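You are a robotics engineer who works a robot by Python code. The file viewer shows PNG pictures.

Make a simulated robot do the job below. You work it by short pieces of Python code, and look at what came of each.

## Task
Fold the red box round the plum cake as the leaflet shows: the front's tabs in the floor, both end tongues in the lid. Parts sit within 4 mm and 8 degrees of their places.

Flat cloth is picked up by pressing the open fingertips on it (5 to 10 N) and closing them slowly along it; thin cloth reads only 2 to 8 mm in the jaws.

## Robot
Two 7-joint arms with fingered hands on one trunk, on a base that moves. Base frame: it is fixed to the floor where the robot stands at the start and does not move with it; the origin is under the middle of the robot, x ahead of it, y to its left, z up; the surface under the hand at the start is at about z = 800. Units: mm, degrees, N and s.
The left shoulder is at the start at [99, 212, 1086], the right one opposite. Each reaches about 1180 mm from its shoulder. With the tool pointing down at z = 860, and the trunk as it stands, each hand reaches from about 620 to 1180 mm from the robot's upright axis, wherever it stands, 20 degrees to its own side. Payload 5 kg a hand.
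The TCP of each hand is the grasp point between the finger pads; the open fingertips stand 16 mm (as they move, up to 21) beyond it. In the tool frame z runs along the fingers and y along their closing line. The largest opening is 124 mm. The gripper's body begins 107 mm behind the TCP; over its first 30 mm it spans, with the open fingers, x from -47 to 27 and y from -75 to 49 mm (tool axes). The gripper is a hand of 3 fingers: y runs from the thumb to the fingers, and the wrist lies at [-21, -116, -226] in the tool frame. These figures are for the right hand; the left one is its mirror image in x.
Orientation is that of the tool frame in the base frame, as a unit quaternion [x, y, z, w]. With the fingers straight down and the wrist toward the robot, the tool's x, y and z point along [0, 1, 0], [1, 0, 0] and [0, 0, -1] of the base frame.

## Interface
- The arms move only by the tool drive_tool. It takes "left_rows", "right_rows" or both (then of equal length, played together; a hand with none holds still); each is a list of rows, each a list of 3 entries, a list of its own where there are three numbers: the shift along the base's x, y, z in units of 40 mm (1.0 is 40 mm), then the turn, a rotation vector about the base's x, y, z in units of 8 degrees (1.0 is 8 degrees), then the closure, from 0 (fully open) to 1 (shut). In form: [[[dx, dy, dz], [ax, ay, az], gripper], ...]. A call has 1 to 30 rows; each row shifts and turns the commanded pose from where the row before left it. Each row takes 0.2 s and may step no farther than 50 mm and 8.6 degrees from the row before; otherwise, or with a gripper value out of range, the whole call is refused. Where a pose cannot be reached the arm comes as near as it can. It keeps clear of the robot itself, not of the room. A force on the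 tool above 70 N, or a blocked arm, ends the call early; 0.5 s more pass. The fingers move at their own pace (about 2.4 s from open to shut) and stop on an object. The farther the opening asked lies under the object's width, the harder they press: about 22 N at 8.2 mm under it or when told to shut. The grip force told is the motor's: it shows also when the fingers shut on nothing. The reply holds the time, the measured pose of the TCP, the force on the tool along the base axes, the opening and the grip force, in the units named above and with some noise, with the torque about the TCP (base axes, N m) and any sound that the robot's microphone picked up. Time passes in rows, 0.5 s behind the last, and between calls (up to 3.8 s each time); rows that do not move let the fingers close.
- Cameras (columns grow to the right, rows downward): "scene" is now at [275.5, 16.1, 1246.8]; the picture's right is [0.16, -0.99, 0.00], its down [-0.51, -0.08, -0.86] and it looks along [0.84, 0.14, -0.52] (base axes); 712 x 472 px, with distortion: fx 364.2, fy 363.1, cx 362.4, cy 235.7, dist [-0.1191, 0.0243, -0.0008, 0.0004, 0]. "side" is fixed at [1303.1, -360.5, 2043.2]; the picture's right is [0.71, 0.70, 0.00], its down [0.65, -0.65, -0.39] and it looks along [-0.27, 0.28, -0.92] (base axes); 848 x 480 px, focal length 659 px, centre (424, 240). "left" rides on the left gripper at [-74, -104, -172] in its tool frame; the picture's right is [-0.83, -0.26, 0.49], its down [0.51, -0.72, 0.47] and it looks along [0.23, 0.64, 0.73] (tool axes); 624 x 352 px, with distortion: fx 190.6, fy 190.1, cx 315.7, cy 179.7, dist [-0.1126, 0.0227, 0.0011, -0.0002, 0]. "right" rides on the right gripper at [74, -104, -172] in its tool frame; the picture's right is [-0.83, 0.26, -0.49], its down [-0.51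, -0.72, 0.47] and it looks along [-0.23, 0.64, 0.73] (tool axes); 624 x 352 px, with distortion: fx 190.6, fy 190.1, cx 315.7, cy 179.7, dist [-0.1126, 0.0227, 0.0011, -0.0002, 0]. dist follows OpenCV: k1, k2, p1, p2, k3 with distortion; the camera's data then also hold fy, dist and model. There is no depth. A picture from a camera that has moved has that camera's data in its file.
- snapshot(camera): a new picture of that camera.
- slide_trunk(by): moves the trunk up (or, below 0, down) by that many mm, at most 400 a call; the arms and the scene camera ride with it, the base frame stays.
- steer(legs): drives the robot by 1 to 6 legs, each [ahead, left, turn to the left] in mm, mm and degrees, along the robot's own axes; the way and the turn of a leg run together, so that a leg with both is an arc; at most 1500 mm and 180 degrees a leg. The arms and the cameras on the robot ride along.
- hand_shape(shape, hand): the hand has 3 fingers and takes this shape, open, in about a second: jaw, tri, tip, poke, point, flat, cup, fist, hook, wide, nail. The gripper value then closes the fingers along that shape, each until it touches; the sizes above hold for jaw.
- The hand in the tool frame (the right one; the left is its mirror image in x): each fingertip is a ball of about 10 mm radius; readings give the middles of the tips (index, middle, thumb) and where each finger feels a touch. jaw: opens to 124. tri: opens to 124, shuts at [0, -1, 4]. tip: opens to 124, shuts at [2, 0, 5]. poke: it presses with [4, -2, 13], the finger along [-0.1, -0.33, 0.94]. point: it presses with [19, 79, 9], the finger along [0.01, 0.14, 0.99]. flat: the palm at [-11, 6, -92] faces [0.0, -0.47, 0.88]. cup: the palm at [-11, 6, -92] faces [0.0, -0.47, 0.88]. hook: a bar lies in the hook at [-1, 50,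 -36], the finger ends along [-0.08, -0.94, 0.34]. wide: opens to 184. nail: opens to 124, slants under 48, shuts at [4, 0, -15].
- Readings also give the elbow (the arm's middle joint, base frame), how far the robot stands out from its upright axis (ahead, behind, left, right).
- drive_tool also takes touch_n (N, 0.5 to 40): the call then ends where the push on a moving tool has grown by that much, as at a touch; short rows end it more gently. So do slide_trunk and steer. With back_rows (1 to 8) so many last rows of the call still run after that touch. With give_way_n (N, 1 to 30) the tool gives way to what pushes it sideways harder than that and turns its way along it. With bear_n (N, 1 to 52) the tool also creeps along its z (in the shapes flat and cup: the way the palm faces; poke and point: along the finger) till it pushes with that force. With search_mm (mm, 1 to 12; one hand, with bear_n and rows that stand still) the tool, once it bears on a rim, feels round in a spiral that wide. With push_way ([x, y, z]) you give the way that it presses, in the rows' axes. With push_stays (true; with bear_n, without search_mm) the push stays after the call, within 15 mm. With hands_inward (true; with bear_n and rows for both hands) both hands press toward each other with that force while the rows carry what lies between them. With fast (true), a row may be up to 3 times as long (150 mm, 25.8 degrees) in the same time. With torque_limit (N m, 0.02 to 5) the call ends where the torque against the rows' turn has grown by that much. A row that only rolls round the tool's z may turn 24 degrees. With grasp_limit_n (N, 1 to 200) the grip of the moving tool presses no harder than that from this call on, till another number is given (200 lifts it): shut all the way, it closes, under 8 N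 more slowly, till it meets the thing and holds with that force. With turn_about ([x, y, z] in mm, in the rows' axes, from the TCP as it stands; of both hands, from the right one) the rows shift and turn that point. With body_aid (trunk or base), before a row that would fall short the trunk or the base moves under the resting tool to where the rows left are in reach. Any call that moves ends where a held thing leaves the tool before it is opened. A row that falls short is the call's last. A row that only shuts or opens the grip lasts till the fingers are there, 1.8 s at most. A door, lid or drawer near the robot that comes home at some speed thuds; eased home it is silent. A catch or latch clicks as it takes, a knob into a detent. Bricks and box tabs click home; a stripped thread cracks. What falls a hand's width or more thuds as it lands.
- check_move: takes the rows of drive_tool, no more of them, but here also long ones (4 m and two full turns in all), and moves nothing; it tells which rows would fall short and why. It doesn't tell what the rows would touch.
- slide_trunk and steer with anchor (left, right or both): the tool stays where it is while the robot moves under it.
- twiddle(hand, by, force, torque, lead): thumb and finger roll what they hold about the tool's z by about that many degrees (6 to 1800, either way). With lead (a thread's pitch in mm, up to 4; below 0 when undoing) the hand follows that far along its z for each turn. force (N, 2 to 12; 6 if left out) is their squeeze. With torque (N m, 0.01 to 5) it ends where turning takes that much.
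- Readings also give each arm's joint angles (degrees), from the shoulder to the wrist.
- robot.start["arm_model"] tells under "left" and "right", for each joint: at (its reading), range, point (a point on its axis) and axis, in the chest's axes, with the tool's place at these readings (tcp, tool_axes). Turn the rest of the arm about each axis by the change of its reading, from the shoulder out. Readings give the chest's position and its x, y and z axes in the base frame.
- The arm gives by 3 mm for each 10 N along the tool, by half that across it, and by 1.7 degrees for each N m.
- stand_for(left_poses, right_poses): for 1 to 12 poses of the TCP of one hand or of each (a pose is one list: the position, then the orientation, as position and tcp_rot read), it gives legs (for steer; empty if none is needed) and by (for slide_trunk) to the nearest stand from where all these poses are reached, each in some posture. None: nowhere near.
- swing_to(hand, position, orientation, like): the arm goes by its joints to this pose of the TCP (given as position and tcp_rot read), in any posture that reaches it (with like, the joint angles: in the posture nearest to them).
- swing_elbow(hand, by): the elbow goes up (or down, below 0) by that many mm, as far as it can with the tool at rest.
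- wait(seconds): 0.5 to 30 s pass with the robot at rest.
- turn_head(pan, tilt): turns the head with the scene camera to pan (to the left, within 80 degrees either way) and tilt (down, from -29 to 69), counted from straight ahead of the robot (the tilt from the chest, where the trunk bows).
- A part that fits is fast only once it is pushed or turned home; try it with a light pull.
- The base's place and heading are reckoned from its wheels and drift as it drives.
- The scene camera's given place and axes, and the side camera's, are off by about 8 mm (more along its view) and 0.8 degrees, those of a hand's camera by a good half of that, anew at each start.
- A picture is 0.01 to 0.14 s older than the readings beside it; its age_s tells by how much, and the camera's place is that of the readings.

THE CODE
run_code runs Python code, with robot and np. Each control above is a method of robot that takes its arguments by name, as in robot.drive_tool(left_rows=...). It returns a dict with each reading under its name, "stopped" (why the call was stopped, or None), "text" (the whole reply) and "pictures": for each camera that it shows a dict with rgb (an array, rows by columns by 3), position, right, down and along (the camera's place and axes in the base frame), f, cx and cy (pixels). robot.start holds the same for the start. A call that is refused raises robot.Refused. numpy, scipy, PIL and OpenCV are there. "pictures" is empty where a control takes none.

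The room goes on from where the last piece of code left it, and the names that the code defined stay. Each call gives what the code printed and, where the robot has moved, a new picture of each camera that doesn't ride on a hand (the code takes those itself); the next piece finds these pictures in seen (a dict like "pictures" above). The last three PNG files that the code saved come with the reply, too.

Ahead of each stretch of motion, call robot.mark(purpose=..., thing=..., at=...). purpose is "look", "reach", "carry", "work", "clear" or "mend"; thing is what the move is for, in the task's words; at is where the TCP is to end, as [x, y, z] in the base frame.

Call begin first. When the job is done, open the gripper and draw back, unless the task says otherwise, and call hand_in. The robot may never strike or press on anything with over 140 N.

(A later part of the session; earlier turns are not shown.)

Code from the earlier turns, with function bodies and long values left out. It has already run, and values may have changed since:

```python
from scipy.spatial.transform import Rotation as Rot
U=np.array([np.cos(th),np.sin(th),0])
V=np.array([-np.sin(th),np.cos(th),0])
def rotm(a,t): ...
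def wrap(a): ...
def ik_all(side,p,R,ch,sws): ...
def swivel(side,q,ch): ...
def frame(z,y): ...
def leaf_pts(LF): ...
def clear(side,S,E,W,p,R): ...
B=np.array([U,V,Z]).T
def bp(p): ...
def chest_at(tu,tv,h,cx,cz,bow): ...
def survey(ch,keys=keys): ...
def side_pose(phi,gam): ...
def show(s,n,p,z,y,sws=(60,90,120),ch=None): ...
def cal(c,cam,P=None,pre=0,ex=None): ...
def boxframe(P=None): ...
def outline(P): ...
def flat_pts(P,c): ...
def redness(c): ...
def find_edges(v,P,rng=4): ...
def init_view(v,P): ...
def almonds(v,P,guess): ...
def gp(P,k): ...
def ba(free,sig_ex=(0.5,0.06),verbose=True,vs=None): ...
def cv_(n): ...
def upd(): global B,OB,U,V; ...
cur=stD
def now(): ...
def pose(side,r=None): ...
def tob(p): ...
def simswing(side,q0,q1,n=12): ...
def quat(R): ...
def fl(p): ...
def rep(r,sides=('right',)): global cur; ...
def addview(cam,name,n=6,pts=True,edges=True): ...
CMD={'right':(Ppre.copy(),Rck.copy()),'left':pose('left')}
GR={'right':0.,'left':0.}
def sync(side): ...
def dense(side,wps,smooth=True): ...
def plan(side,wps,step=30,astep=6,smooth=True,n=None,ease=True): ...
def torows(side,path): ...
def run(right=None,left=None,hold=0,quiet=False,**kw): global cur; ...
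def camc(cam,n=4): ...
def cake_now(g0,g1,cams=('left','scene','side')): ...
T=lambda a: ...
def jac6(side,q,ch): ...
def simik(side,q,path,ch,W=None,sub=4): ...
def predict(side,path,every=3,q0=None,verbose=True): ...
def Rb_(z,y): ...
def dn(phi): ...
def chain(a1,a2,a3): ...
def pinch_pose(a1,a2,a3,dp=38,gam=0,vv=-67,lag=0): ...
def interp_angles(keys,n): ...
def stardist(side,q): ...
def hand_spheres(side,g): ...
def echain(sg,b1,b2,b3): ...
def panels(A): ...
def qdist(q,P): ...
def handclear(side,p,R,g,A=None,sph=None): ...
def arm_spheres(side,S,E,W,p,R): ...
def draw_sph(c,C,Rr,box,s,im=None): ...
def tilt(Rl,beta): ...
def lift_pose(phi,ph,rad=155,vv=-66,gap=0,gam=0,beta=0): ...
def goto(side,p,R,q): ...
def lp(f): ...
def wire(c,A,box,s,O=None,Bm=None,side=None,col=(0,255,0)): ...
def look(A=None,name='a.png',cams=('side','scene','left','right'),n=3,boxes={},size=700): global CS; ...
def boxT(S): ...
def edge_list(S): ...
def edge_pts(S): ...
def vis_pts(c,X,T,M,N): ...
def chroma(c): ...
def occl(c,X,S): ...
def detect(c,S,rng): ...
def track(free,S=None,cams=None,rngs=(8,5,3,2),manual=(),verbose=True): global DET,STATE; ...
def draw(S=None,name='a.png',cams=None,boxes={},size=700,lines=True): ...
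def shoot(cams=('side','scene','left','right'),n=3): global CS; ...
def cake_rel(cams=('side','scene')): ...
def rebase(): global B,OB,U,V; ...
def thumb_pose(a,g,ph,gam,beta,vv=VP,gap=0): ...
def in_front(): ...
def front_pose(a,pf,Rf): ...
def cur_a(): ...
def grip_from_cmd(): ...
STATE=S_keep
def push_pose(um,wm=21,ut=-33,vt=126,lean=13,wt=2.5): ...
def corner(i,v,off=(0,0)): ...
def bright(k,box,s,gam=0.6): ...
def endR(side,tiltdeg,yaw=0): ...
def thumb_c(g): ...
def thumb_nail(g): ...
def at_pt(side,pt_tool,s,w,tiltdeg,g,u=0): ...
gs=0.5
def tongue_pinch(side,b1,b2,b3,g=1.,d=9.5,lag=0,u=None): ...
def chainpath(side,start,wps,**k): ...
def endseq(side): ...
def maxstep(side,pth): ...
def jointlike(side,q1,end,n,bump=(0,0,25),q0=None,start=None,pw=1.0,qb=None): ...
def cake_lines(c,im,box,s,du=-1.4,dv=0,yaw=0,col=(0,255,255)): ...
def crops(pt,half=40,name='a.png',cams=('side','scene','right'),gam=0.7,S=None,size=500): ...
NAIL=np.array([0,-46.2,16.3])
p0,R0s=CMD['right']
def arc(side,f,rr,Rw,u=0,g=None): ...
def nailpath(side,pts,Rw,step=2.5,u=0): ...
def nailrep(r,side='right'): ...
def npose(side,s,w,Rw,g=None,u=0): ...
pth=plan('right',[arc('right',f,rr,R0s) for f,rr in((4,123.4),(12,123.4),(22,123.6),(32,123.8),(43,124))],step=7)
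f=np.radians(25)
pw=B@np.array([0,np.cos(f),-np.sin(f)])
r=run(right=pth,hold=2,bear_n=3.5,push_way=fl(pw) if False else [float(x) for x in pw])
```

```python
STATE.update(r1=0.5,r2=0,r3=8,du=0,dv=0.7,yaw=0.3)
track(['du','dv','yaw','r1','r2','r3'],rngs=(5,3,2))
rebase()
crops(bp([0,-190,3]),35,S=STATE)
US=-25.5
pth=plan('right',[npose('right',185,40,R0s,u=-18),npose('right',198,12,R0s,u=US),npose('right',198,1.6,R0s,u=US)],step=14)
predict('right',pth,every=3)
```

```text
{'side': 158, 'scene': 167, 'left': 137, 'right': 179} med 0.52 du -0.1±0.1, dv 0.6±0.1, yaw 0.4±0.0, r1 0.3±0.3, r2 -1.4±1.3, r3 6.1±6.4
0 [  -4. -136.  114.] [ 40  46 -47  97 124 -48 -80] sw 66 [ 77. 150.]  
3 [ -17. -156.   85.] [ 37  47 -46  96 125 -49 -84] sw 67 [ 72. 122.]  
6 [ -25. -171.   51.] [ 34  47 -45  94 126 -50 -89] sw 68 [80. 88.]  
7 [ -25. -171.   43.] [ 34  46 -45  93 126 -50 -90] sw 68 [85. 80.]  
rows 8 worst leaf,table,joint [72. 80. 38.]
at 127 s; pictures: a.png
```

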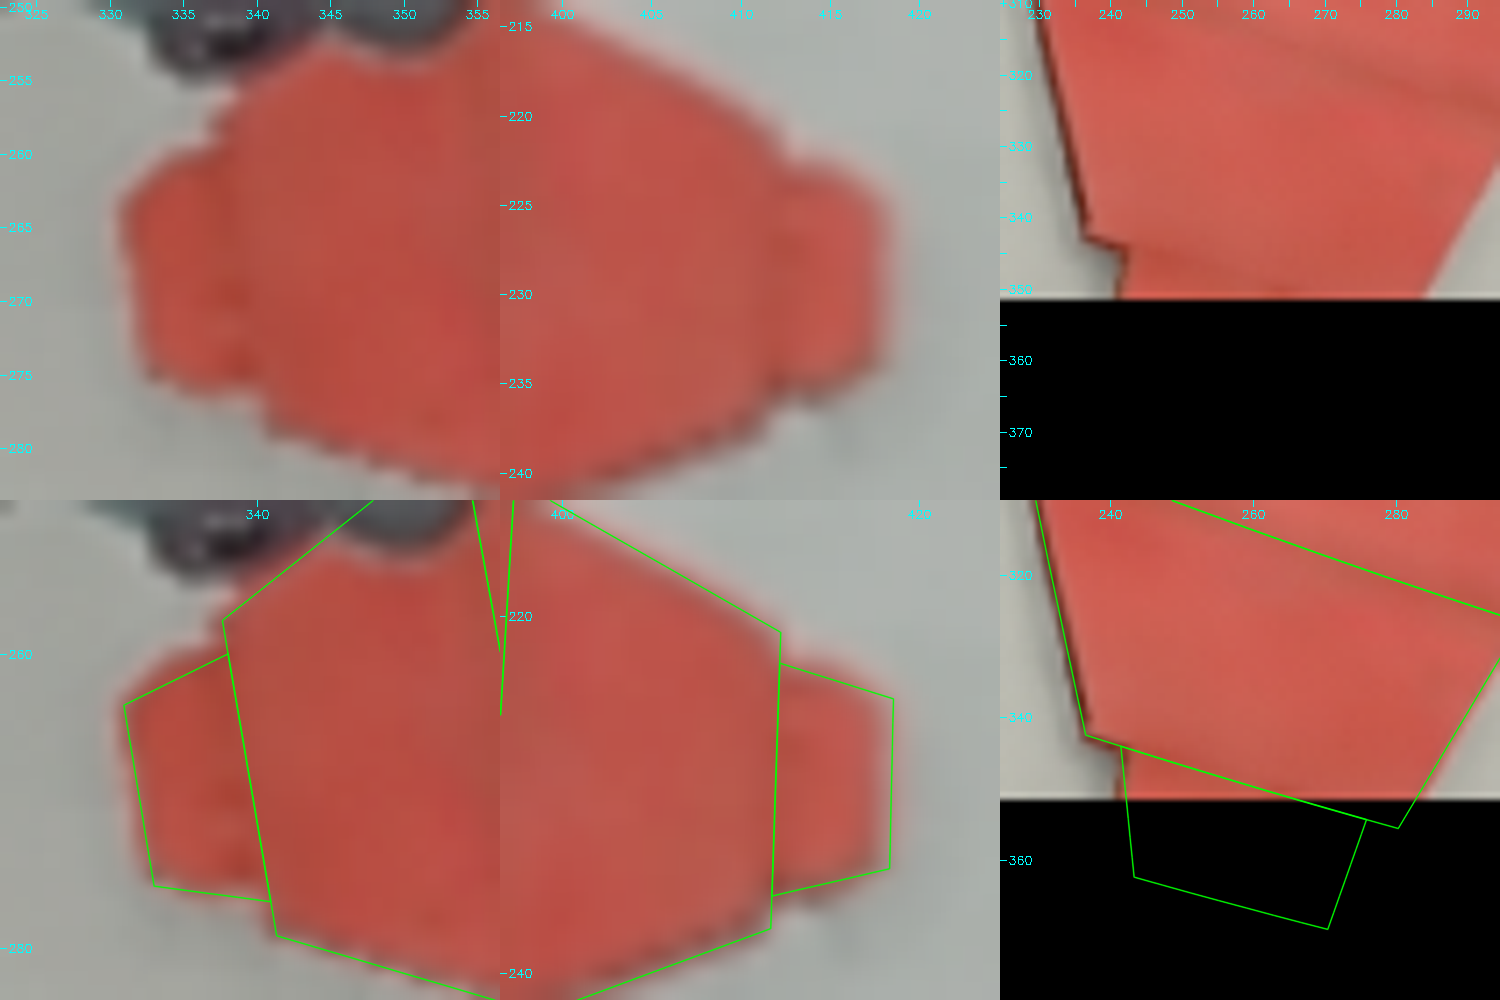

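```python
robot.mark(purpose='mend',thing='red box: right end fell back, take the flap shoulder with the nail',at=fl(pth[-1][0]))
r=run(right=pth,quiet=True)
nailrep(r);print((B.T@r['right_contact_force']).round(1),r['right_fingertips'][2])
CMD['right']=(pth[-1][0],pth[-1][1])
pth=nailpath('right',[(196,0.6),(189.3,0.6)],R0s,step=1.6,u=US)
r=run(right=pth,hold=4,bear_n=1.5,push_way=[0,0,-1])
nailrep(r);print(r['stopped'])
shoot(('side','scene','right'))
crops(bp([-20,-190,3]),35,S=STATE)
```

```text
ball [ -24.1 -201.    15.1] nail [ -23.9 -197.2    2. ] mean F 
touch at [ -16.6 -196.8    3.8]
[ 0.2 -0.3  0.5] [0.3, -41.3, 3.6]
t 130.8 stopped: None {'left_mean force': [2.12, 2.14, 18.14], 'left_touch': [[-13.6, 23.4, 15.4], None, None], 'right_mean force': [-1.78, -2.08, 2.5], 'right_touch': [None, None, [-8.0, -46.5, 14.1]]}
  right [ -24.4 -163.    43.7] z [ 0.   0.6 -0.8] y [0.01 0.8  0.6 ] F [-0.8 -1.8  1.1] open 62.6 0.1
    q [ 35  46 -46  94 125 -50 -88] sw 67 clear [90. 83.] tips [[9.5, 40.4, 4.5], [-15.2, 40.8, 4.8], [0.7, -42.6, 4.1]]
    err right [0. 0. 0.] [0. 0. 0.]
ball [ -25.5 -194.6   14.8] nail [ -24.9 -190.2    2.9] mean F [-0.4 -2.7  2.5]
touch at [ -16.9 -191.8    4.4]
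None
at 131 s; pictures: scene, side, a.png
```

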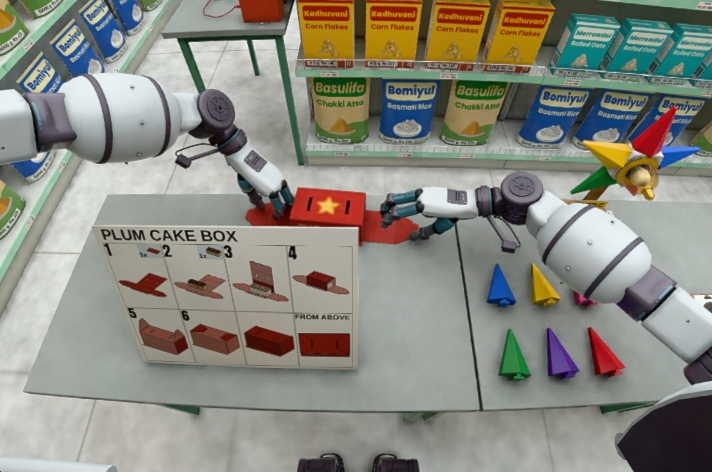

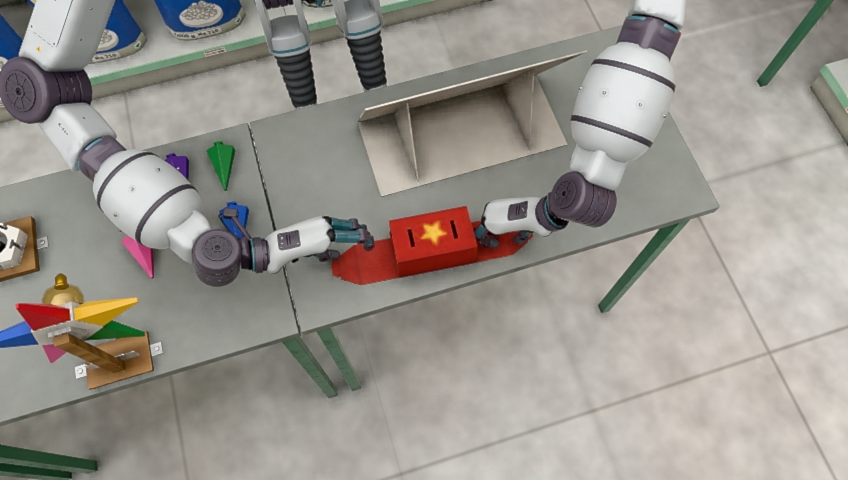

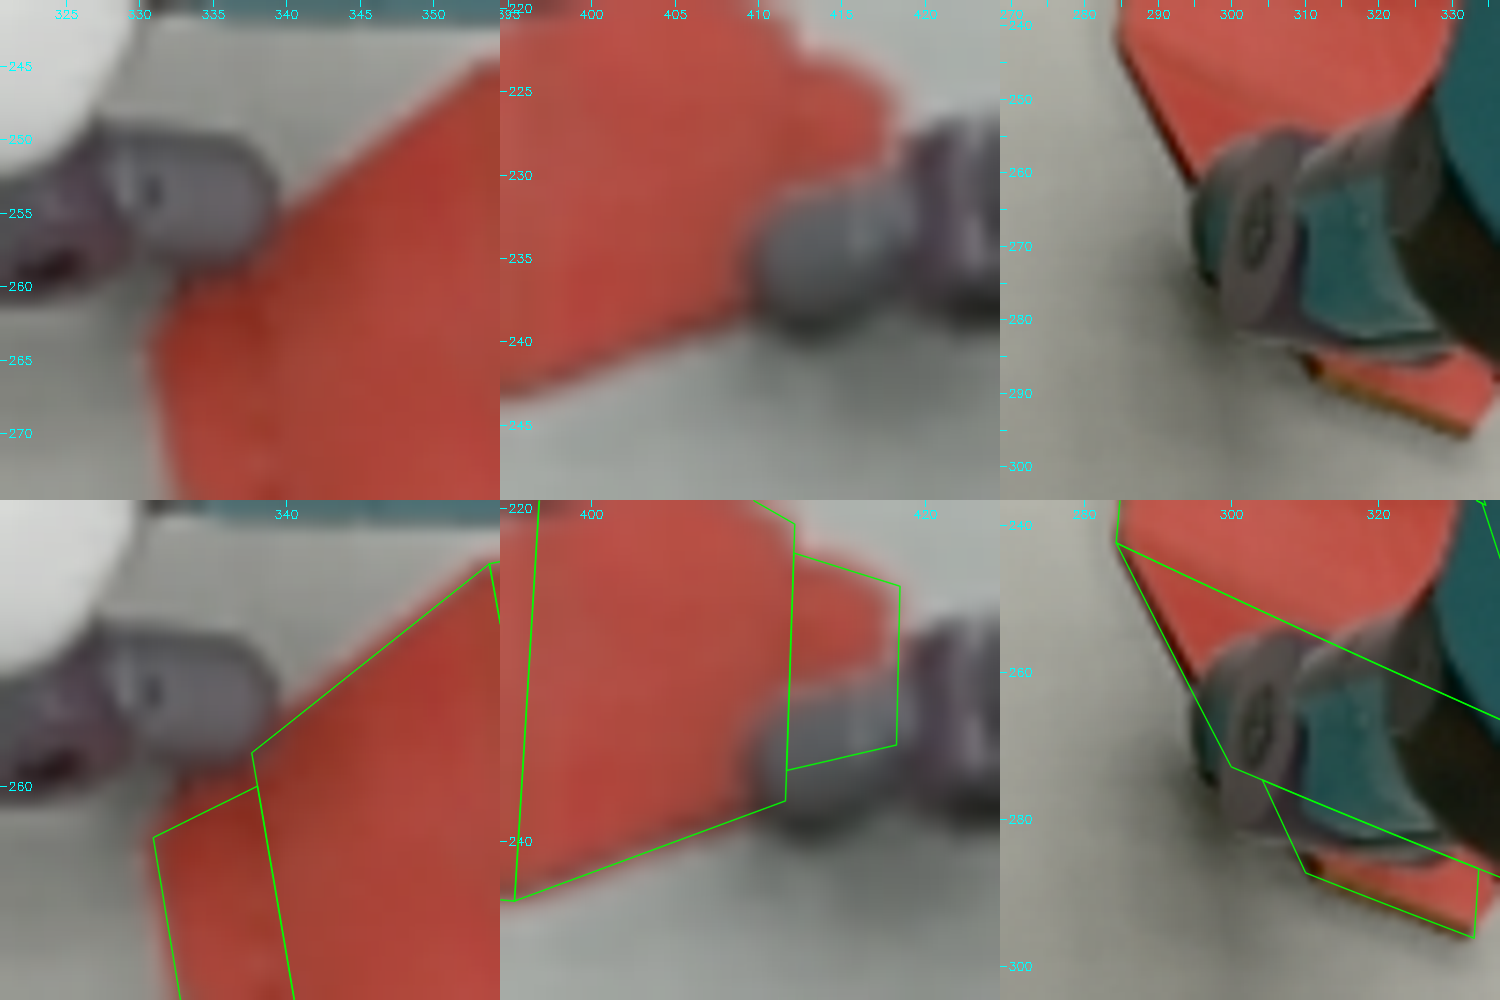

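```python
pth=plan('right',[npose('right',194,3.2,R0s,u=-28),npose('right',196,1.6,R0s,u=-30),npose('right',196,0.0,R0s,u=-30)],step=2.5,ease=False)
r=run(right=pth,hold=2,quiet=True)
nailrep(r);print((B.T@r['right_contact_force']).round(1),r['right_fingertips'][2])
```

```text
ball [ -30.6 -196.7   12.6] nail [ -30.4 -193.4   -0. ] mean F [-0.6 -0.3  0.2]
touch at [ -35.  -193.3    0.3]
[ 0.4 -0.1  1.6] [0.2, -41.1, 4.3]
at 132 s; pictures: scene, side
```

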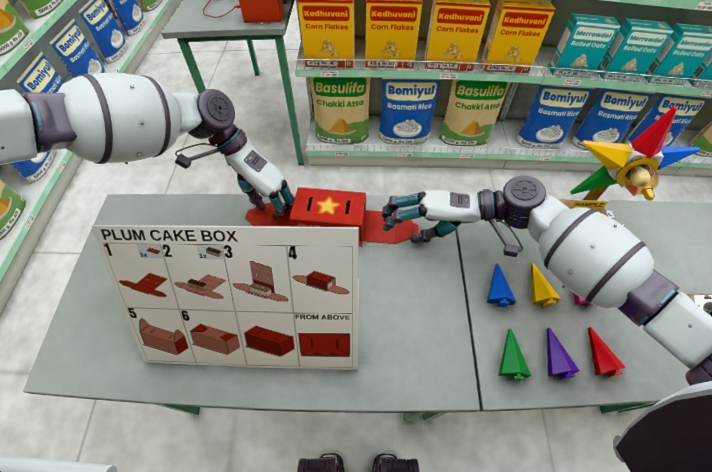

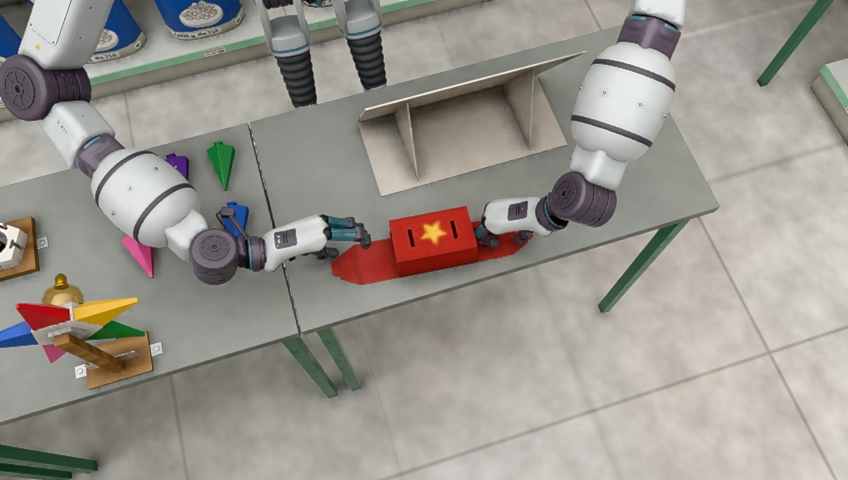

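```python
sync('right')
pth=plan('right',[npose('right',194,0.1,R0s,u=-28),npose('right',193,0.1,R0s,u=-26.3),npose('right',189,0.3,R0s,u=-26.0)],step=1.6,ease=False)
robot.mark(purpose='reach',thing='red box: shoulder of the right flap',at=fl(pth[-1][0]))
r=run(right=pth,hold=4)
nailrep(r);print(r['right_fingertips'][2])
```

```text
t 134.4 stopped: None {'left_mean force': [1.7, 1.58, 17.65], 'left_touch': [[-12.9, 23.2, 16.1], None, None], 'right_mean force': [-1.73, -0.68, 3.67], 'right_touch': [None, None, [3.6, -47.2, 15.0]]}
  right [ -24.6 -164.8   42.3] z [ 0.01  0.6  -0.8 ] y [0.  0.8 0.6] F [-1.2 -1.5  4. ] open 62.1 0.1
    q [ 34  46 -45  94 125 -50 -88] sw 67 clear [89. 82.] tips [[9.5, 40.4, 4.5], [-15.2, 40.8, 4.8], [-0.2, -41.8, 3.9]]
    err right [ 1.1 -2.7  1. ] [-0.5 -0.2 -0. ]
ball [ -24.6 -195.9   14.1] nail [ -24.7 -192.     1.5] mean F [-1.1 -1.5  3.7]
touch at [ -28.3 -193.6    1.9]
[-0.2, -41.8, 3.9]
at 134 s; pictures: scene, side
```

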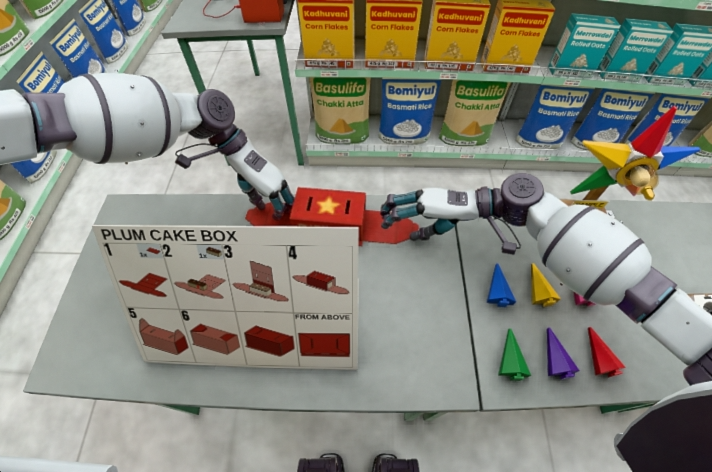

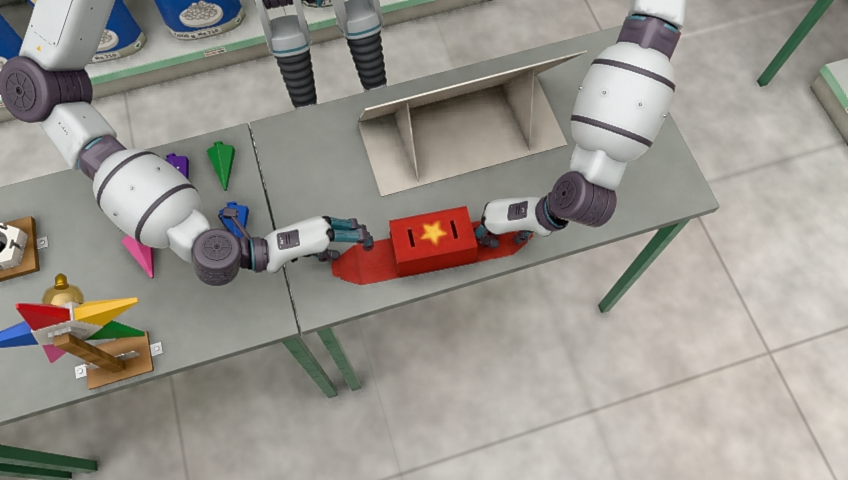

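```python
s_=robot.snapshot(camera='right');print([k for k in s_.keys()])
def avg(side='right',n=12,pr=True):
    rs=[robot.snapshot(camera=side) for _ in range(n)]
    if side+'_position' not in rs[0]: return None
    ps=[pose(side,r) for r in rs];p=np.mean([a for a,b in ps],0);R=Rot.from_matrix(np.array([b for a,b in ps])).mean().as_matrix()
    tips=np.mean([r[side+'_fingertips'] for r in rs],0);F=B.T@np.mean([r[side+'_contact_force'] for r in rs],0)
    tc=[[r[side+'_touch'][i] for r in rs if r.get(side+'_touch') and r[side+'_touch'][i]] for i in range(3)]
    if pr:
        print('tcp',tob(p).round(1),'+-',np.std([a for a,b in ps],0).round(2),'F',F.round(2),'t',rs[-1]['time'])
        for i in range(3):
            print(' tip',i,tips[i].round(1),'box',tob(p+R@tips[i]).round(1),('touch n=%d tool rel %s sd %s box %s'%(len(tc[i]),(np.mean(tc[i],0)-tips[i]).round(1),np.std(tc[i],0).round(1),tob(p+R@np.mean(tc[i],0)).round(1))) if tc[i] else '')
    return p,R,tips,F,tc
o=avg('right');o=avg('left')
```

```text
['stopped', 'text', 'taken', 'pictures']
at 134 s; pictures: none, as the robot has not moved
```

```python
def avg(sides=('right',),n=4,pr=True):
    global cur
    rs=[robot.wait(seconds=0.5) for _ in range(n)];cur=rs[-1];out={}
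    for side in sides:
        ps=[pose(side,r) for r in rs];p=np.mean([a for a,b in ps],0);R=Rot.from_matrix(np.array([b for a,b in ps])).mean().as_matrix()
        tips=np.mean([r[side+'_fingertips'] for r in rs],0);F=B.T@np.mean([r[side+'_mean force'] for r in rs],0)
        tc=[[r[side+'_touch'][i] for r in rs if r.get(side+'_touch') and r[side+'_touch'][i]] for i in range(3)]
        if pr:
            print(side,'tcp',tob(p).round(1),'+-',np.std([a for a,b in ps],0).round(2),'F',F.round(2),'t',rs[-1]['time'],'cmd err',(B.T@(p-CMD[side][0])).round(1))
            for i in range(3):
                print(' tip',i,tips[i].round(1),'box',tob(p+R@tips[i]).round(1),('touch n=%d tool rel %s sd %s box %s'%(len(tc[i]),(np.mean(tc[i],0)-tips[i]).round(1),np.std(tc[i],0).round(1),tob(p+R@np.mean(tc[i],0)).round(1))) if tc[i] else '')
        out[side]=(p,R,tips,F,tc)
    return out
o=avg(('right','left'))
shoot()
p,R=o['right'][:2]
crops(p+R@NAIL,22,cams=('side','scene','right','left'),size=400)
```

```text
right tcp [ -24.6 -164.9   42.2] +- [0.   0.08 0.09] F [-0.88 -1.61  3.82] t 136.4 cmd err [ 1.2 -2.8  0.9]
 tip 0 [ 9.5 40.4  4.5] box [ -33.9 -129.8   62.7] 
 tip 1 [-15.2  40.8   4.8] box [  -9.2 -129.4   62.8] 
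 tip 2 [ -0.2 -41.8   3.9] box [ -24.5 -196.    14.1] touch n=4 tool rel [ 2.  -5.  11.1] sd [0.2 0.3 0.1] box [ -26.4 -193.4    2.2]
left tcp [ 10.7 147.8  20.7] +- [0.13 0.18 0.  ] F [ 0.94  2.41 17.83] t 136.4 cmd err [ 1.1 -0.4  1. ]
 tip 0 [-8.4 21.9  5. ] box [ -3.8 129.7  14.5] touch n=4 tool rel [-4.7  1.3 11.1] sd [0.7 0.5 0.1] box [ -8.5 130.4   3.3]
 tip 1 [15.5 21.6  5.2] box [ 19.1 122.8  14.4] 
 tip 2 [ -0.1 -24.3   4.5] box [ 18.  171.2  17.4]
at 136 s; pictures: scene, side, a.png
```

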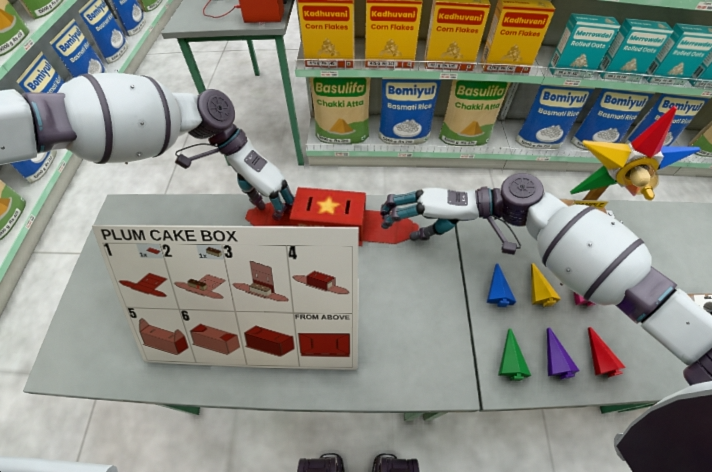

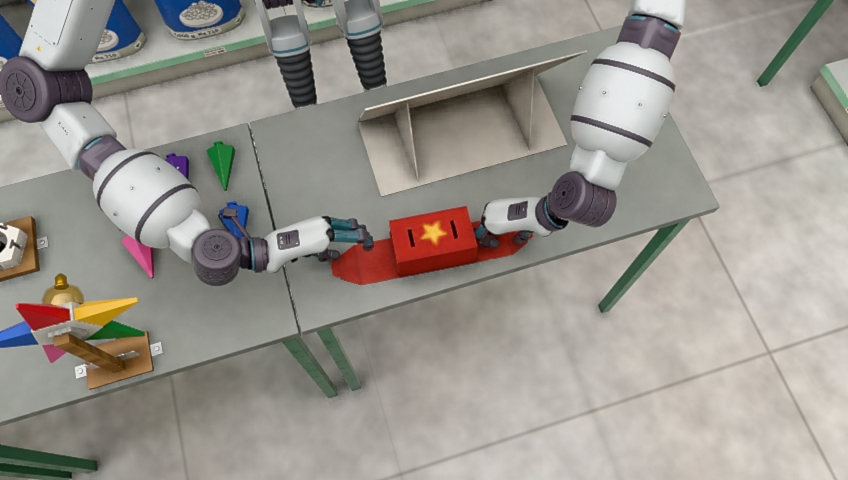

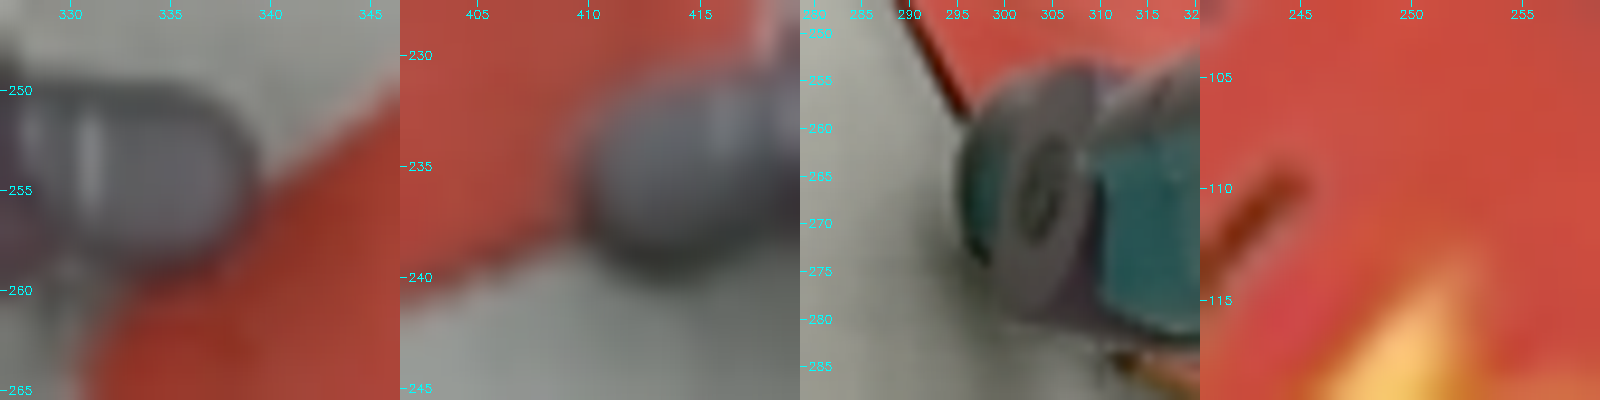

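```python
sync('right')
p,R=CMD['right']
piv=p+R@(NAIL+[4.5,0,0])
Rr=rotm(V,np.radians(9));R1s=Rr@R0s
def rolled(f,d): 
    Q=rotm(V,np.radians(9*f));return (piv+Q@(p-piv)+B@d,Q@R,gs)
pth=plan('right',[rolled(0.2,[-1.3,-1,0.3]),rolled(1,[-1.6,-1,0.3]),rolled(1,[-1.0,4.5,0.3])],step=1.5,astep=3,ease=False)
predict('right',pth,every=4)
r=run(right=pth,hold=4)
nailrep(r);print(r['right_fingertips'][2])
```

```text
0 [ -24. -166.   42.] [ 35  45 -46  93 125 -51 -87] sw 67 [86. 81.]  
4 [ -19. -165.   41.] [ 37  44 -47  89 127 -54 -82] sw 67 [81. 76.]  
7 [ -19. -160.   41.] [ 37  44 -48  89 126 -53 -81] sw 67 [85. 76.]  
rows 8 worst leaf,table,joint [81. 76. 37.]
t 139.2 stopped: None {'left_mean force': [2.07, 2.18, 18.16], 'left_touch': [[-14.0, 22.5, 15.7], None, None], 'right_mean force': [-3.31, -7.09, 7.13], 'right_touch': [None, None, [-3.4, -46.9, 13.7]]}
  right [ -18.9 -161.5   41.6] z [-0.12  0.6  -0.79] y [0.1  0.8  0.59] F [ 0.8 -9.4  5.4] open 63.1 0.0
    q [ 37  44 -47  90 126 -53 -80] sw 67 clear [83. 78.] tips [[9.5, 40.4, 4.5], [-15.2, 40.8, 4.8], [-0.3, -44.2, 3.8]]
    err right [ 0.3 -1.   0.4] [-0.1  0.1 -0.2]
ball [ -23.6 -194.6   12.5] nail [ -25.5 -188.8    1.4] mean F [ 1.  -7.8  7.1]
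touch at [ -21.9 -190.9    2.5]
[-0.3, -44.2, 3.8]
at 139 s; pictures: scene, side
```

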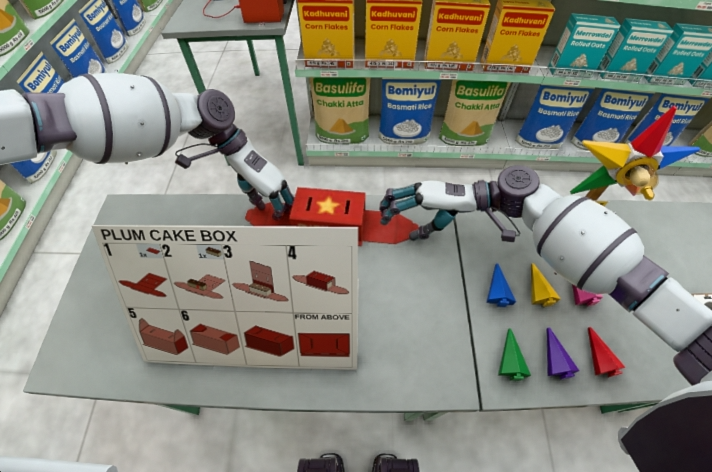

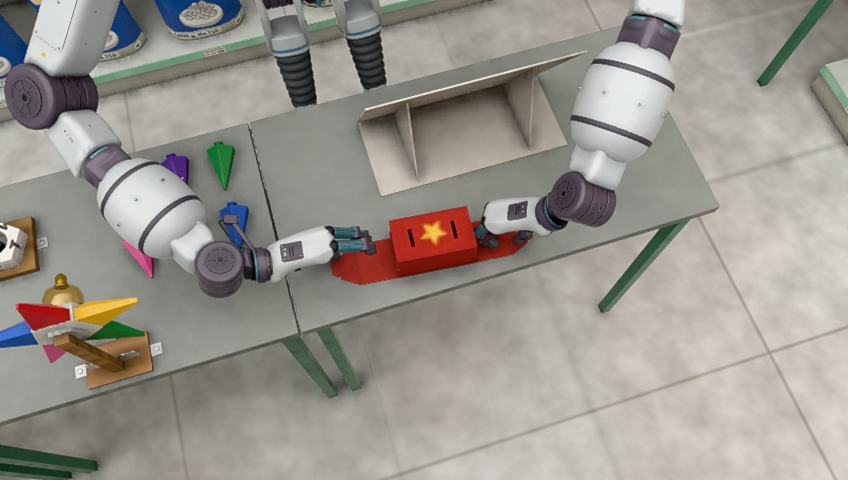

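```python
def liftpose(side,base,f,k=0.55,dr=0.,g=None):
    sg=-1 if side=='right' else 1
    p,R=base;n=p+R@NAIL;h=bp([tob(n)[0],sg*80,1.3]);ax=sg*U
    d=rotm(ax,np.radians(f))@(n-h);d=d*(1+dr/np.linalg.norm(d));Q=rotm(ax,np.radians(f*k))@R
    return (h+d-Q@NAIL,Q,GR[side] if g is None else g)
BASE=CMD['right']
print(tob(liftpose('right',BASE,7)[0]+liftpose('right',BASE,7)[1]@NAIL))
pth=plan('right',[liftpose('right',BASE,f) for f in(2,4,7)],step=2.5,ease=False)
robot.mark(purpose='work',thing='red box: lift the right end wall',at=fl(liftpose('right',BASE,36)[0]))
r=run(right=pth,hold=2)
nailrep(r);print(r['right_fingertips'][2])
shoot(('side','scene','right'))
STATE.update(r1=6,r2=2,r3=7)
crops(bp([0,-170,10]),50,S=STATE)
```

```text
[ -25.64832394 -187.00838841   14.09129252]
t 141.1 stopped: None {'left_mean force': [1.63, 3.07, 17.67], 'left_touch': [[-14.1, 22.9, 16.2], None, None], 'right_mean force': [-5.49, -8.01, 0.53], 'right_touch': [None, None, [-6.0, -47.8, 14.6]]}
  right [ -20.1 -159.8   49.9] z [-0.12  0.54 -0.83] y [0.1  0.84 0.53] F [-0.6 -9.5  0.4] open 61.7 0.0
    q [ 40  46 -51  92 122 -51 -75] sw 69 clear [ 79. 100.] tips [[9.5, 40.4, 4.5], [-15.2, 40.8, 4.8], [0.0, -42.8, 3.7]]
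    err right [-0.9 -2.7 -2.5] [-0.3  0.3  0.1]
ball [ -24.8 -193.9   24.1] nail [ -26.6 -189.9   11.8] mean F [-0.4 -9.7  0.5]
touch at [ -20.7 -192.3   11.4]
[0.0, -42.8, 3.7]
at 141 s; pictures: scene, side, a.png
```

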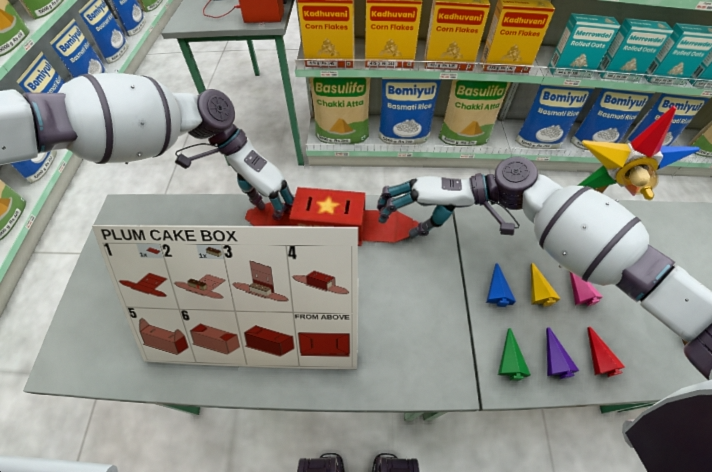

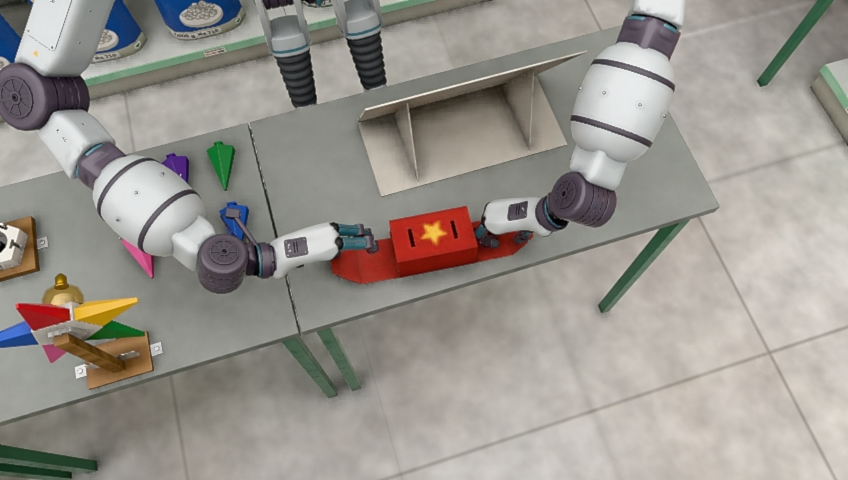

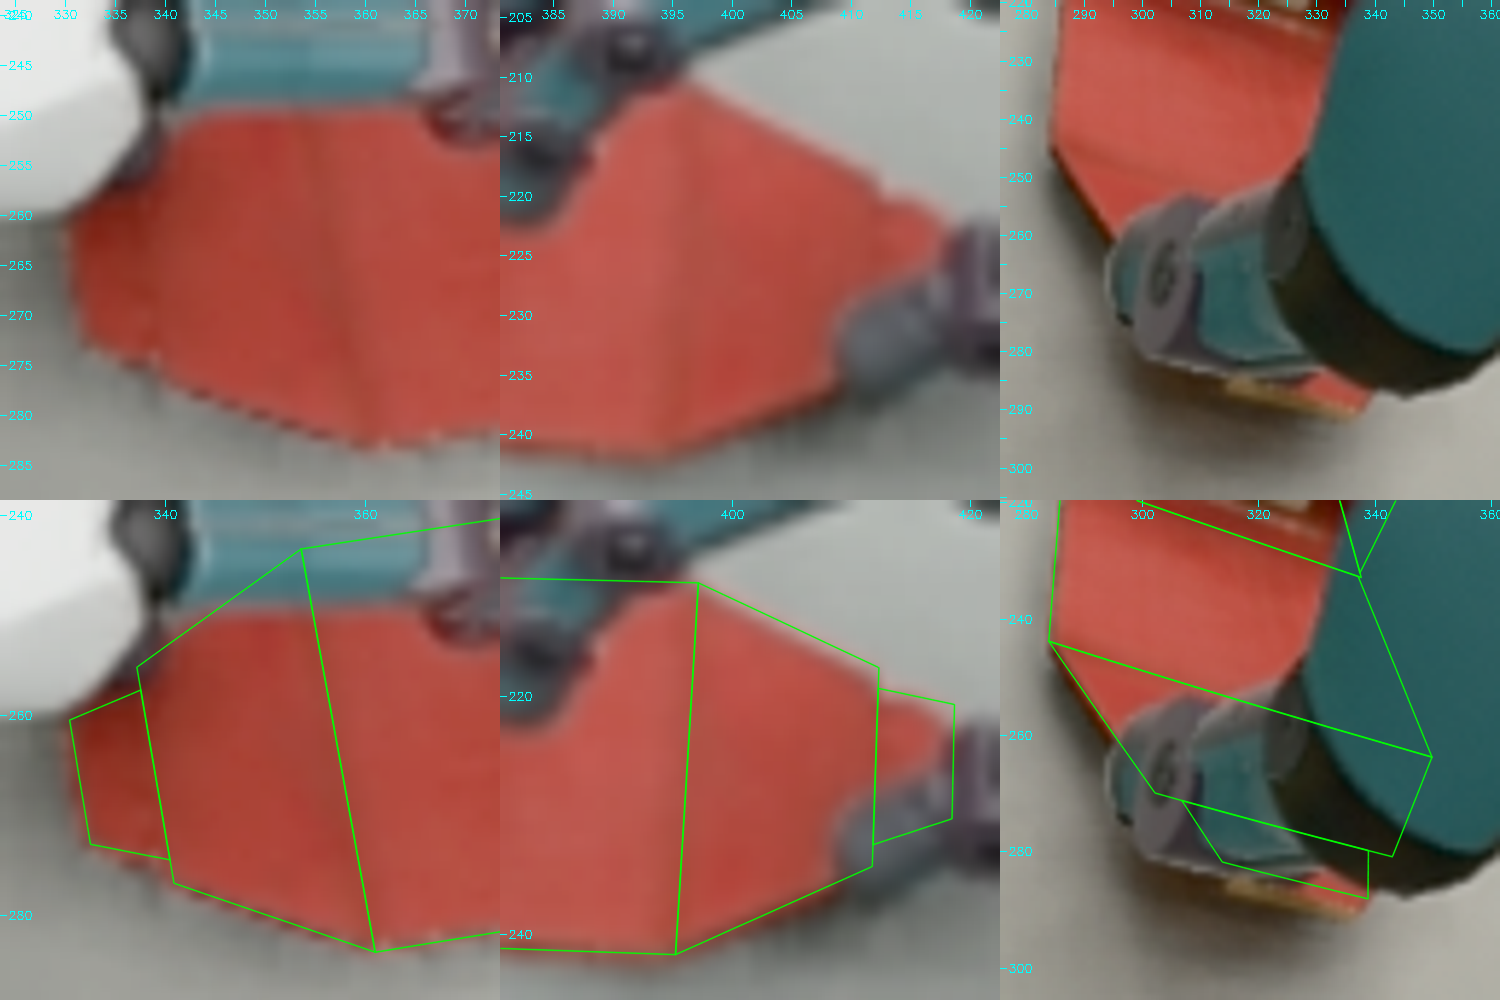

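```python
pth=plan('right',[liftpose('right',BASE,f,dr=d) for f,d in((12,0.8),(20,1.2),(29,1.4),(39,1.5))],step=6,ease=False)
predict('right',pth,every=5)
r=run(right=pth,hold=2)
nailrep(r);print(r['right_fingertips'][2])
shoot()
STATE.update(r1=36,r2=5,r3=7)
track(['du','dv','yaw','r1','r2'],rngs=(5,3,2))
draw()
```

```text
0 [ -19. -156.   58.] [ 42  46 -52  94 120 -50 -72] sw 69 [ 79. 111.]  
5 [ -19. -141.   82.] [ 49  48 -58  99 109 -48 -57] sw 72 [103. 147.]  
9 [ -19. -125.   97.] [ 55  47 -63 102  99 -50 -44] sw 73 [116. 162.]  
rows 10 worst leaf,table,joint [ 79. 111.  42.]
t 143.8 stopped: None {'left_mean force': [2.38, 2.2, 19.35], 'left_touch': [[-14.0, 22.2, 16.0], None, None], 'right_mean force': [-4.86, -6.82, 4.76], 'right_touch': [None, None, [-7.8, -44.7, 12.8]]}
  right [ -19.5 -127.8   96.2] z [-0.12  0.26 -0.96] y [0.11 0.96 0.25] F [-0.7 -8.5  5.8] open 59.5 0.1
    q [ 55  47 -63 102  99 -49 -44] sw 73 clear [117. 161.] tips [[9.5, 40.4, 4.5], [-15.2, 40.8, 4.8], [0.0, -40.9, 4.0]]
    err right [-0.3 -2.8 -1.1] [-0.5  0.1 -0.5]
ball [ -24.3 -166.2   82.2] nail [ -26.3 -168.1   69.1] mean F [-0.5 -8.4  4.8]
touch at [ -18.1 -168.1   71.7]
[0.0, -40.9, 4.0]
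{'side': 128, 'scene': 132, 'left': 139, 'right': 82} med 0.44 du -0.1±0.1, dv 0.7±0.1, yaw 0.0±0.0, r1 35.9±0.2, r2 5.0±0.9
at 144 s; pictures: scene, side, a.png
```

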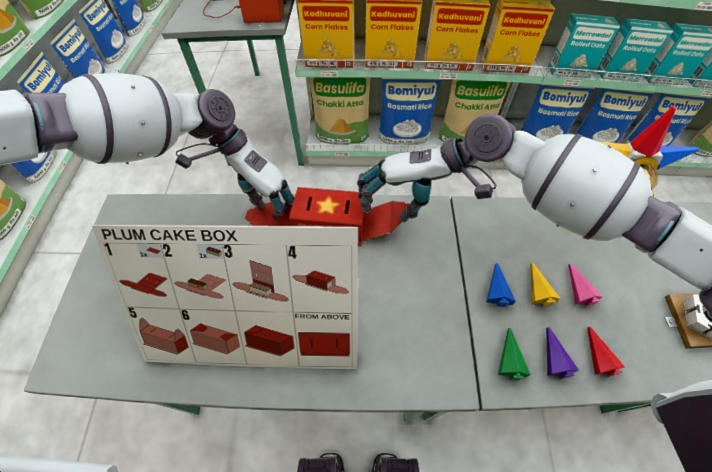

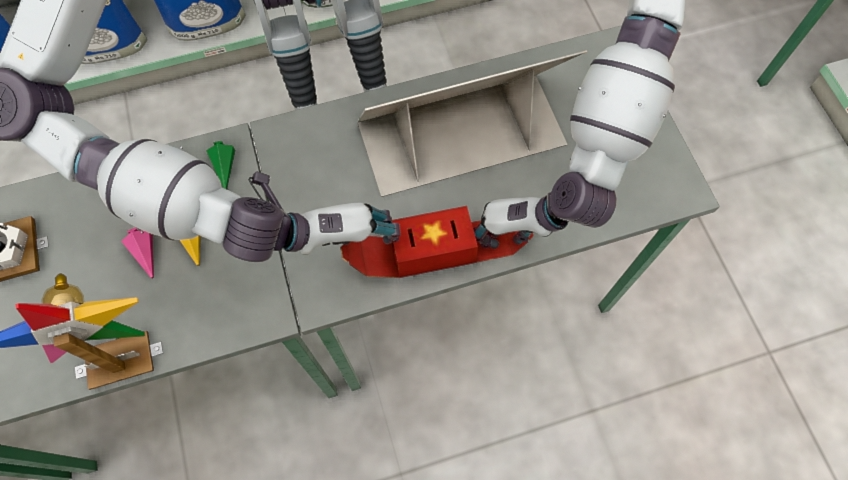

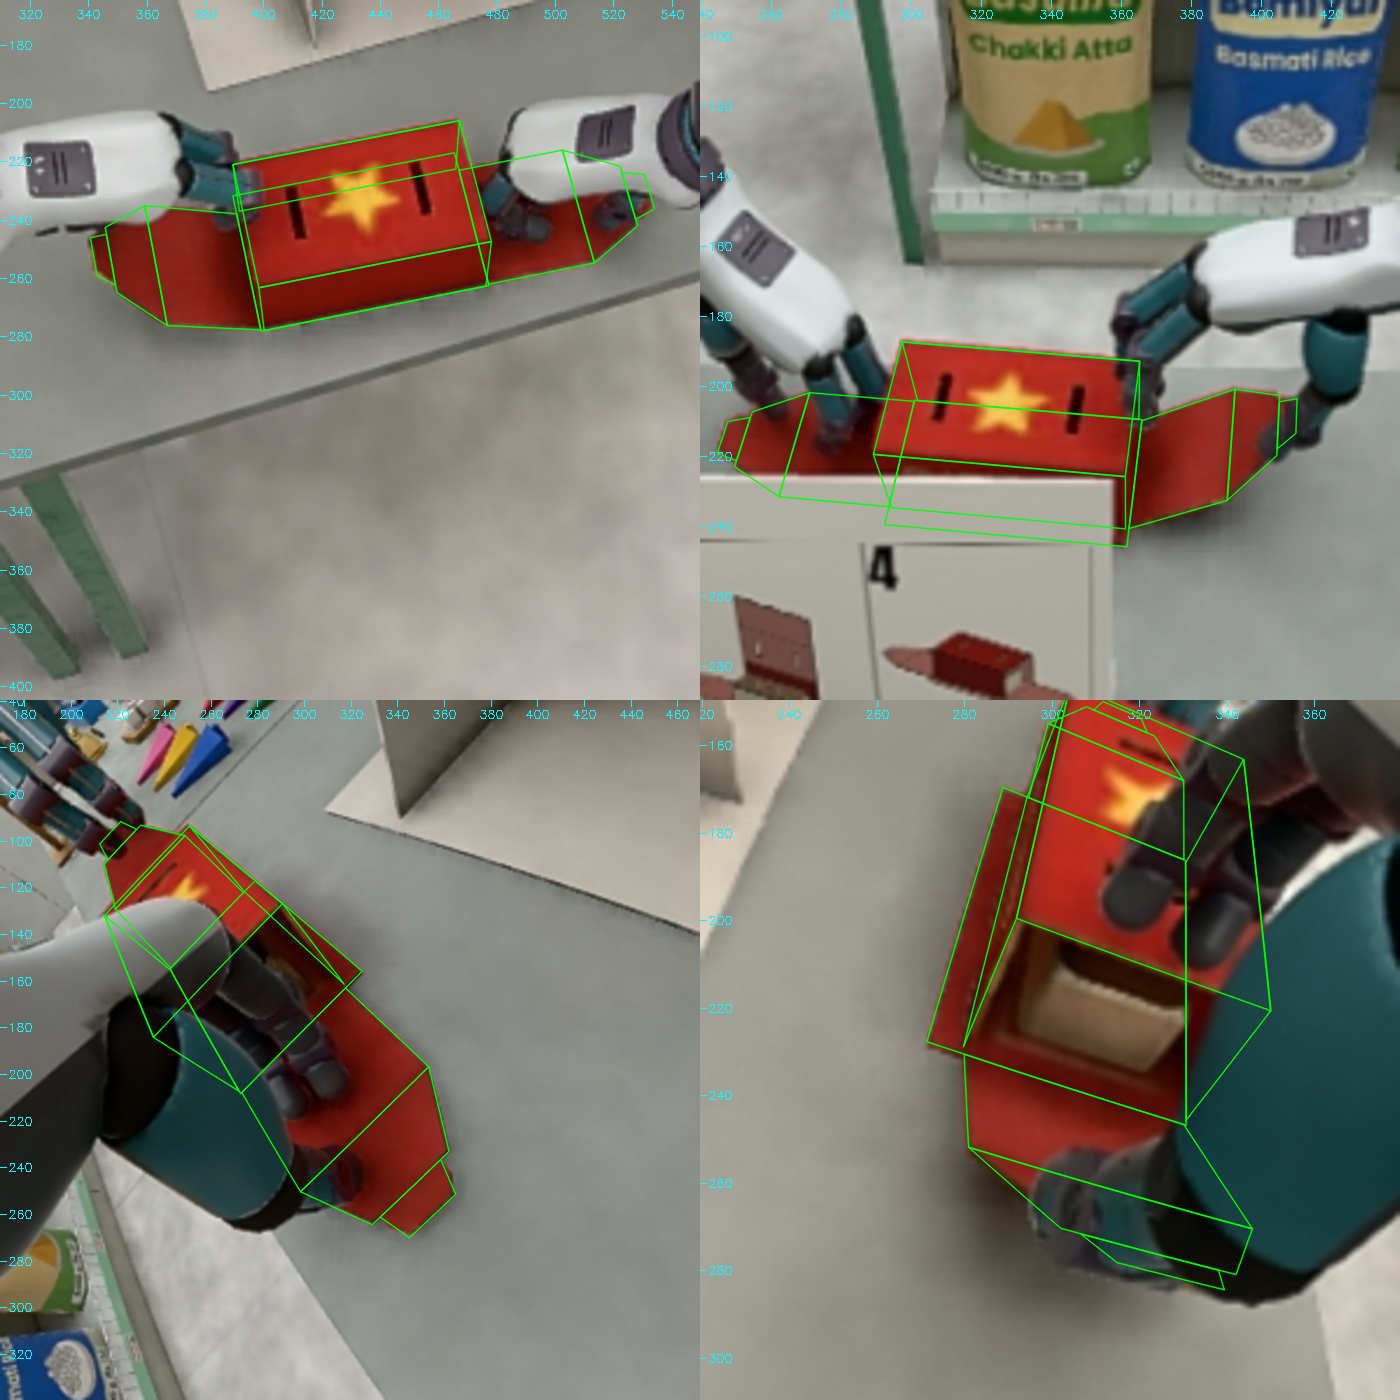

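```python
rebase()
def tpose(side,s,w,T,g,u=-2,roll=0):
    sg=-1 if side=='right' else 1
    Rl=rotm(np.array([0,1.,0]),np.radians(roll))@endR(side,T)
    return bp(np.array([u,sg*s,w])-Rl@thumb_c(g)),B@Rl,g
p,R=CMD['right'];print(tob(p+R@thumb_c(0.5)))
w1=(p+B@[-4,-8,4],R,0.5)
pth=plan('right',[w1,tpose('right',200,74,25,0.55,u=-26,roll=6),tpose('right',224,45,35,0.65,u=-10,roll=2),tpose('right',225,22,38,0.7)],step=14,astep=4)
predict('right',pth,every=3)
S_=dict(STATE);S_.update(r1=14,r2=1,r3=8)
for a in pth: print(handclear('right',*a,S_),end=' ')
```

```text
[ -23.63740763 -164.34526974   82.78181313]
0 [ -23. -133.  101.] [ 55  48 -63 103 100 -49 -44] sw 73 [117. 166.]  
3 [ -25. -165.   95.] [ 47  50 -56 100 113 -49 -63] sw 73 [ 80. 159.]  
6 [ -10. -198.   70.] [ 39  49 -48  94 126 -52 -83] sw 71 [ 40. 120.]  
9 [  -2. -205.   43.] [ 35  46 -45  88 130 -55 -93] sw 69 [54. 78.]  
rows 10 worst leaf,table,joint [40. 78. 34.]
{'lid': 26, 'front': 34, 'back': 46, 'rflap': 50} {'lid': 32, 'front': 38, 'rtongue': 47, 'rflap': 47} {'lid': 39, 'rtongue': 40, 'rflap': 42, 'front': 44} {'rtongue': 32, 'rflap': 37, 'lid': 49, 'front': 53} {'rtongue': 25, 'rflap': 33, 'table': 59, 'lid': 60} {'rtongue': 18, 'rflap': 31, 'table': 50, 'rwall': 62} {'rtongue': 14, 'rflap': 29, 'table': 39, 'rwall': 55} {'rtongue': 13, 'rflap': 27, 'table': 30, 'rwall': 49} {'rtongue': 13, 'table': 21, 'rflap': 26, 'rwall': 42} {'table': 13, 'rtongue': 15, 'rflap': 19, 'rwall': 35}
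at 144 s; pictures: none, as the robot has not moved
```

```python
robot.mark(purpose='reach',thing='red box: right tongue',at=fl(pth[-1][0]))
r=run(right=pth)
shoot()
STATE.update(r1=14,r2=1,r3=8)
track(['du','dv','yaw','r1','r2','r3'],rngs=(8,5,3,2))
crops(bp([0,-175,25]),55,S=STATE)
```

```text
t 146.3 stopped: None {'left_touch': [[-14.2, 22.7, 17.7], None, None]}
  right [  -3.9 -202.4   42.2] z [-0.    0.62 -0.78] y [-0.    0.78  0.62] F [-0.3 -0.3  0.6] open 37.3 0.1
    q [ 35  46 -44  88 130 -55 -93] sw 68 clear [59. 74.] tips [[8.0, 26.2, 5.0], [-15.1, 27.6, 3.3], [0.1, -26.7, 3.0]]
    err right [-1.9  2.4 -1.2] [0.5 0.  0.3]
{'side': 158, 'scene': 161, 'left': 140, 'right': 80} med 0.53 du -0.1±0.1, dv -0.5±0.1, yaw -0.0±0.0, r1 11.1±0.2, r2 -0.8±1.0, r3 10.3±3.2
at 146 s; pictures: scene, side, a.png
```

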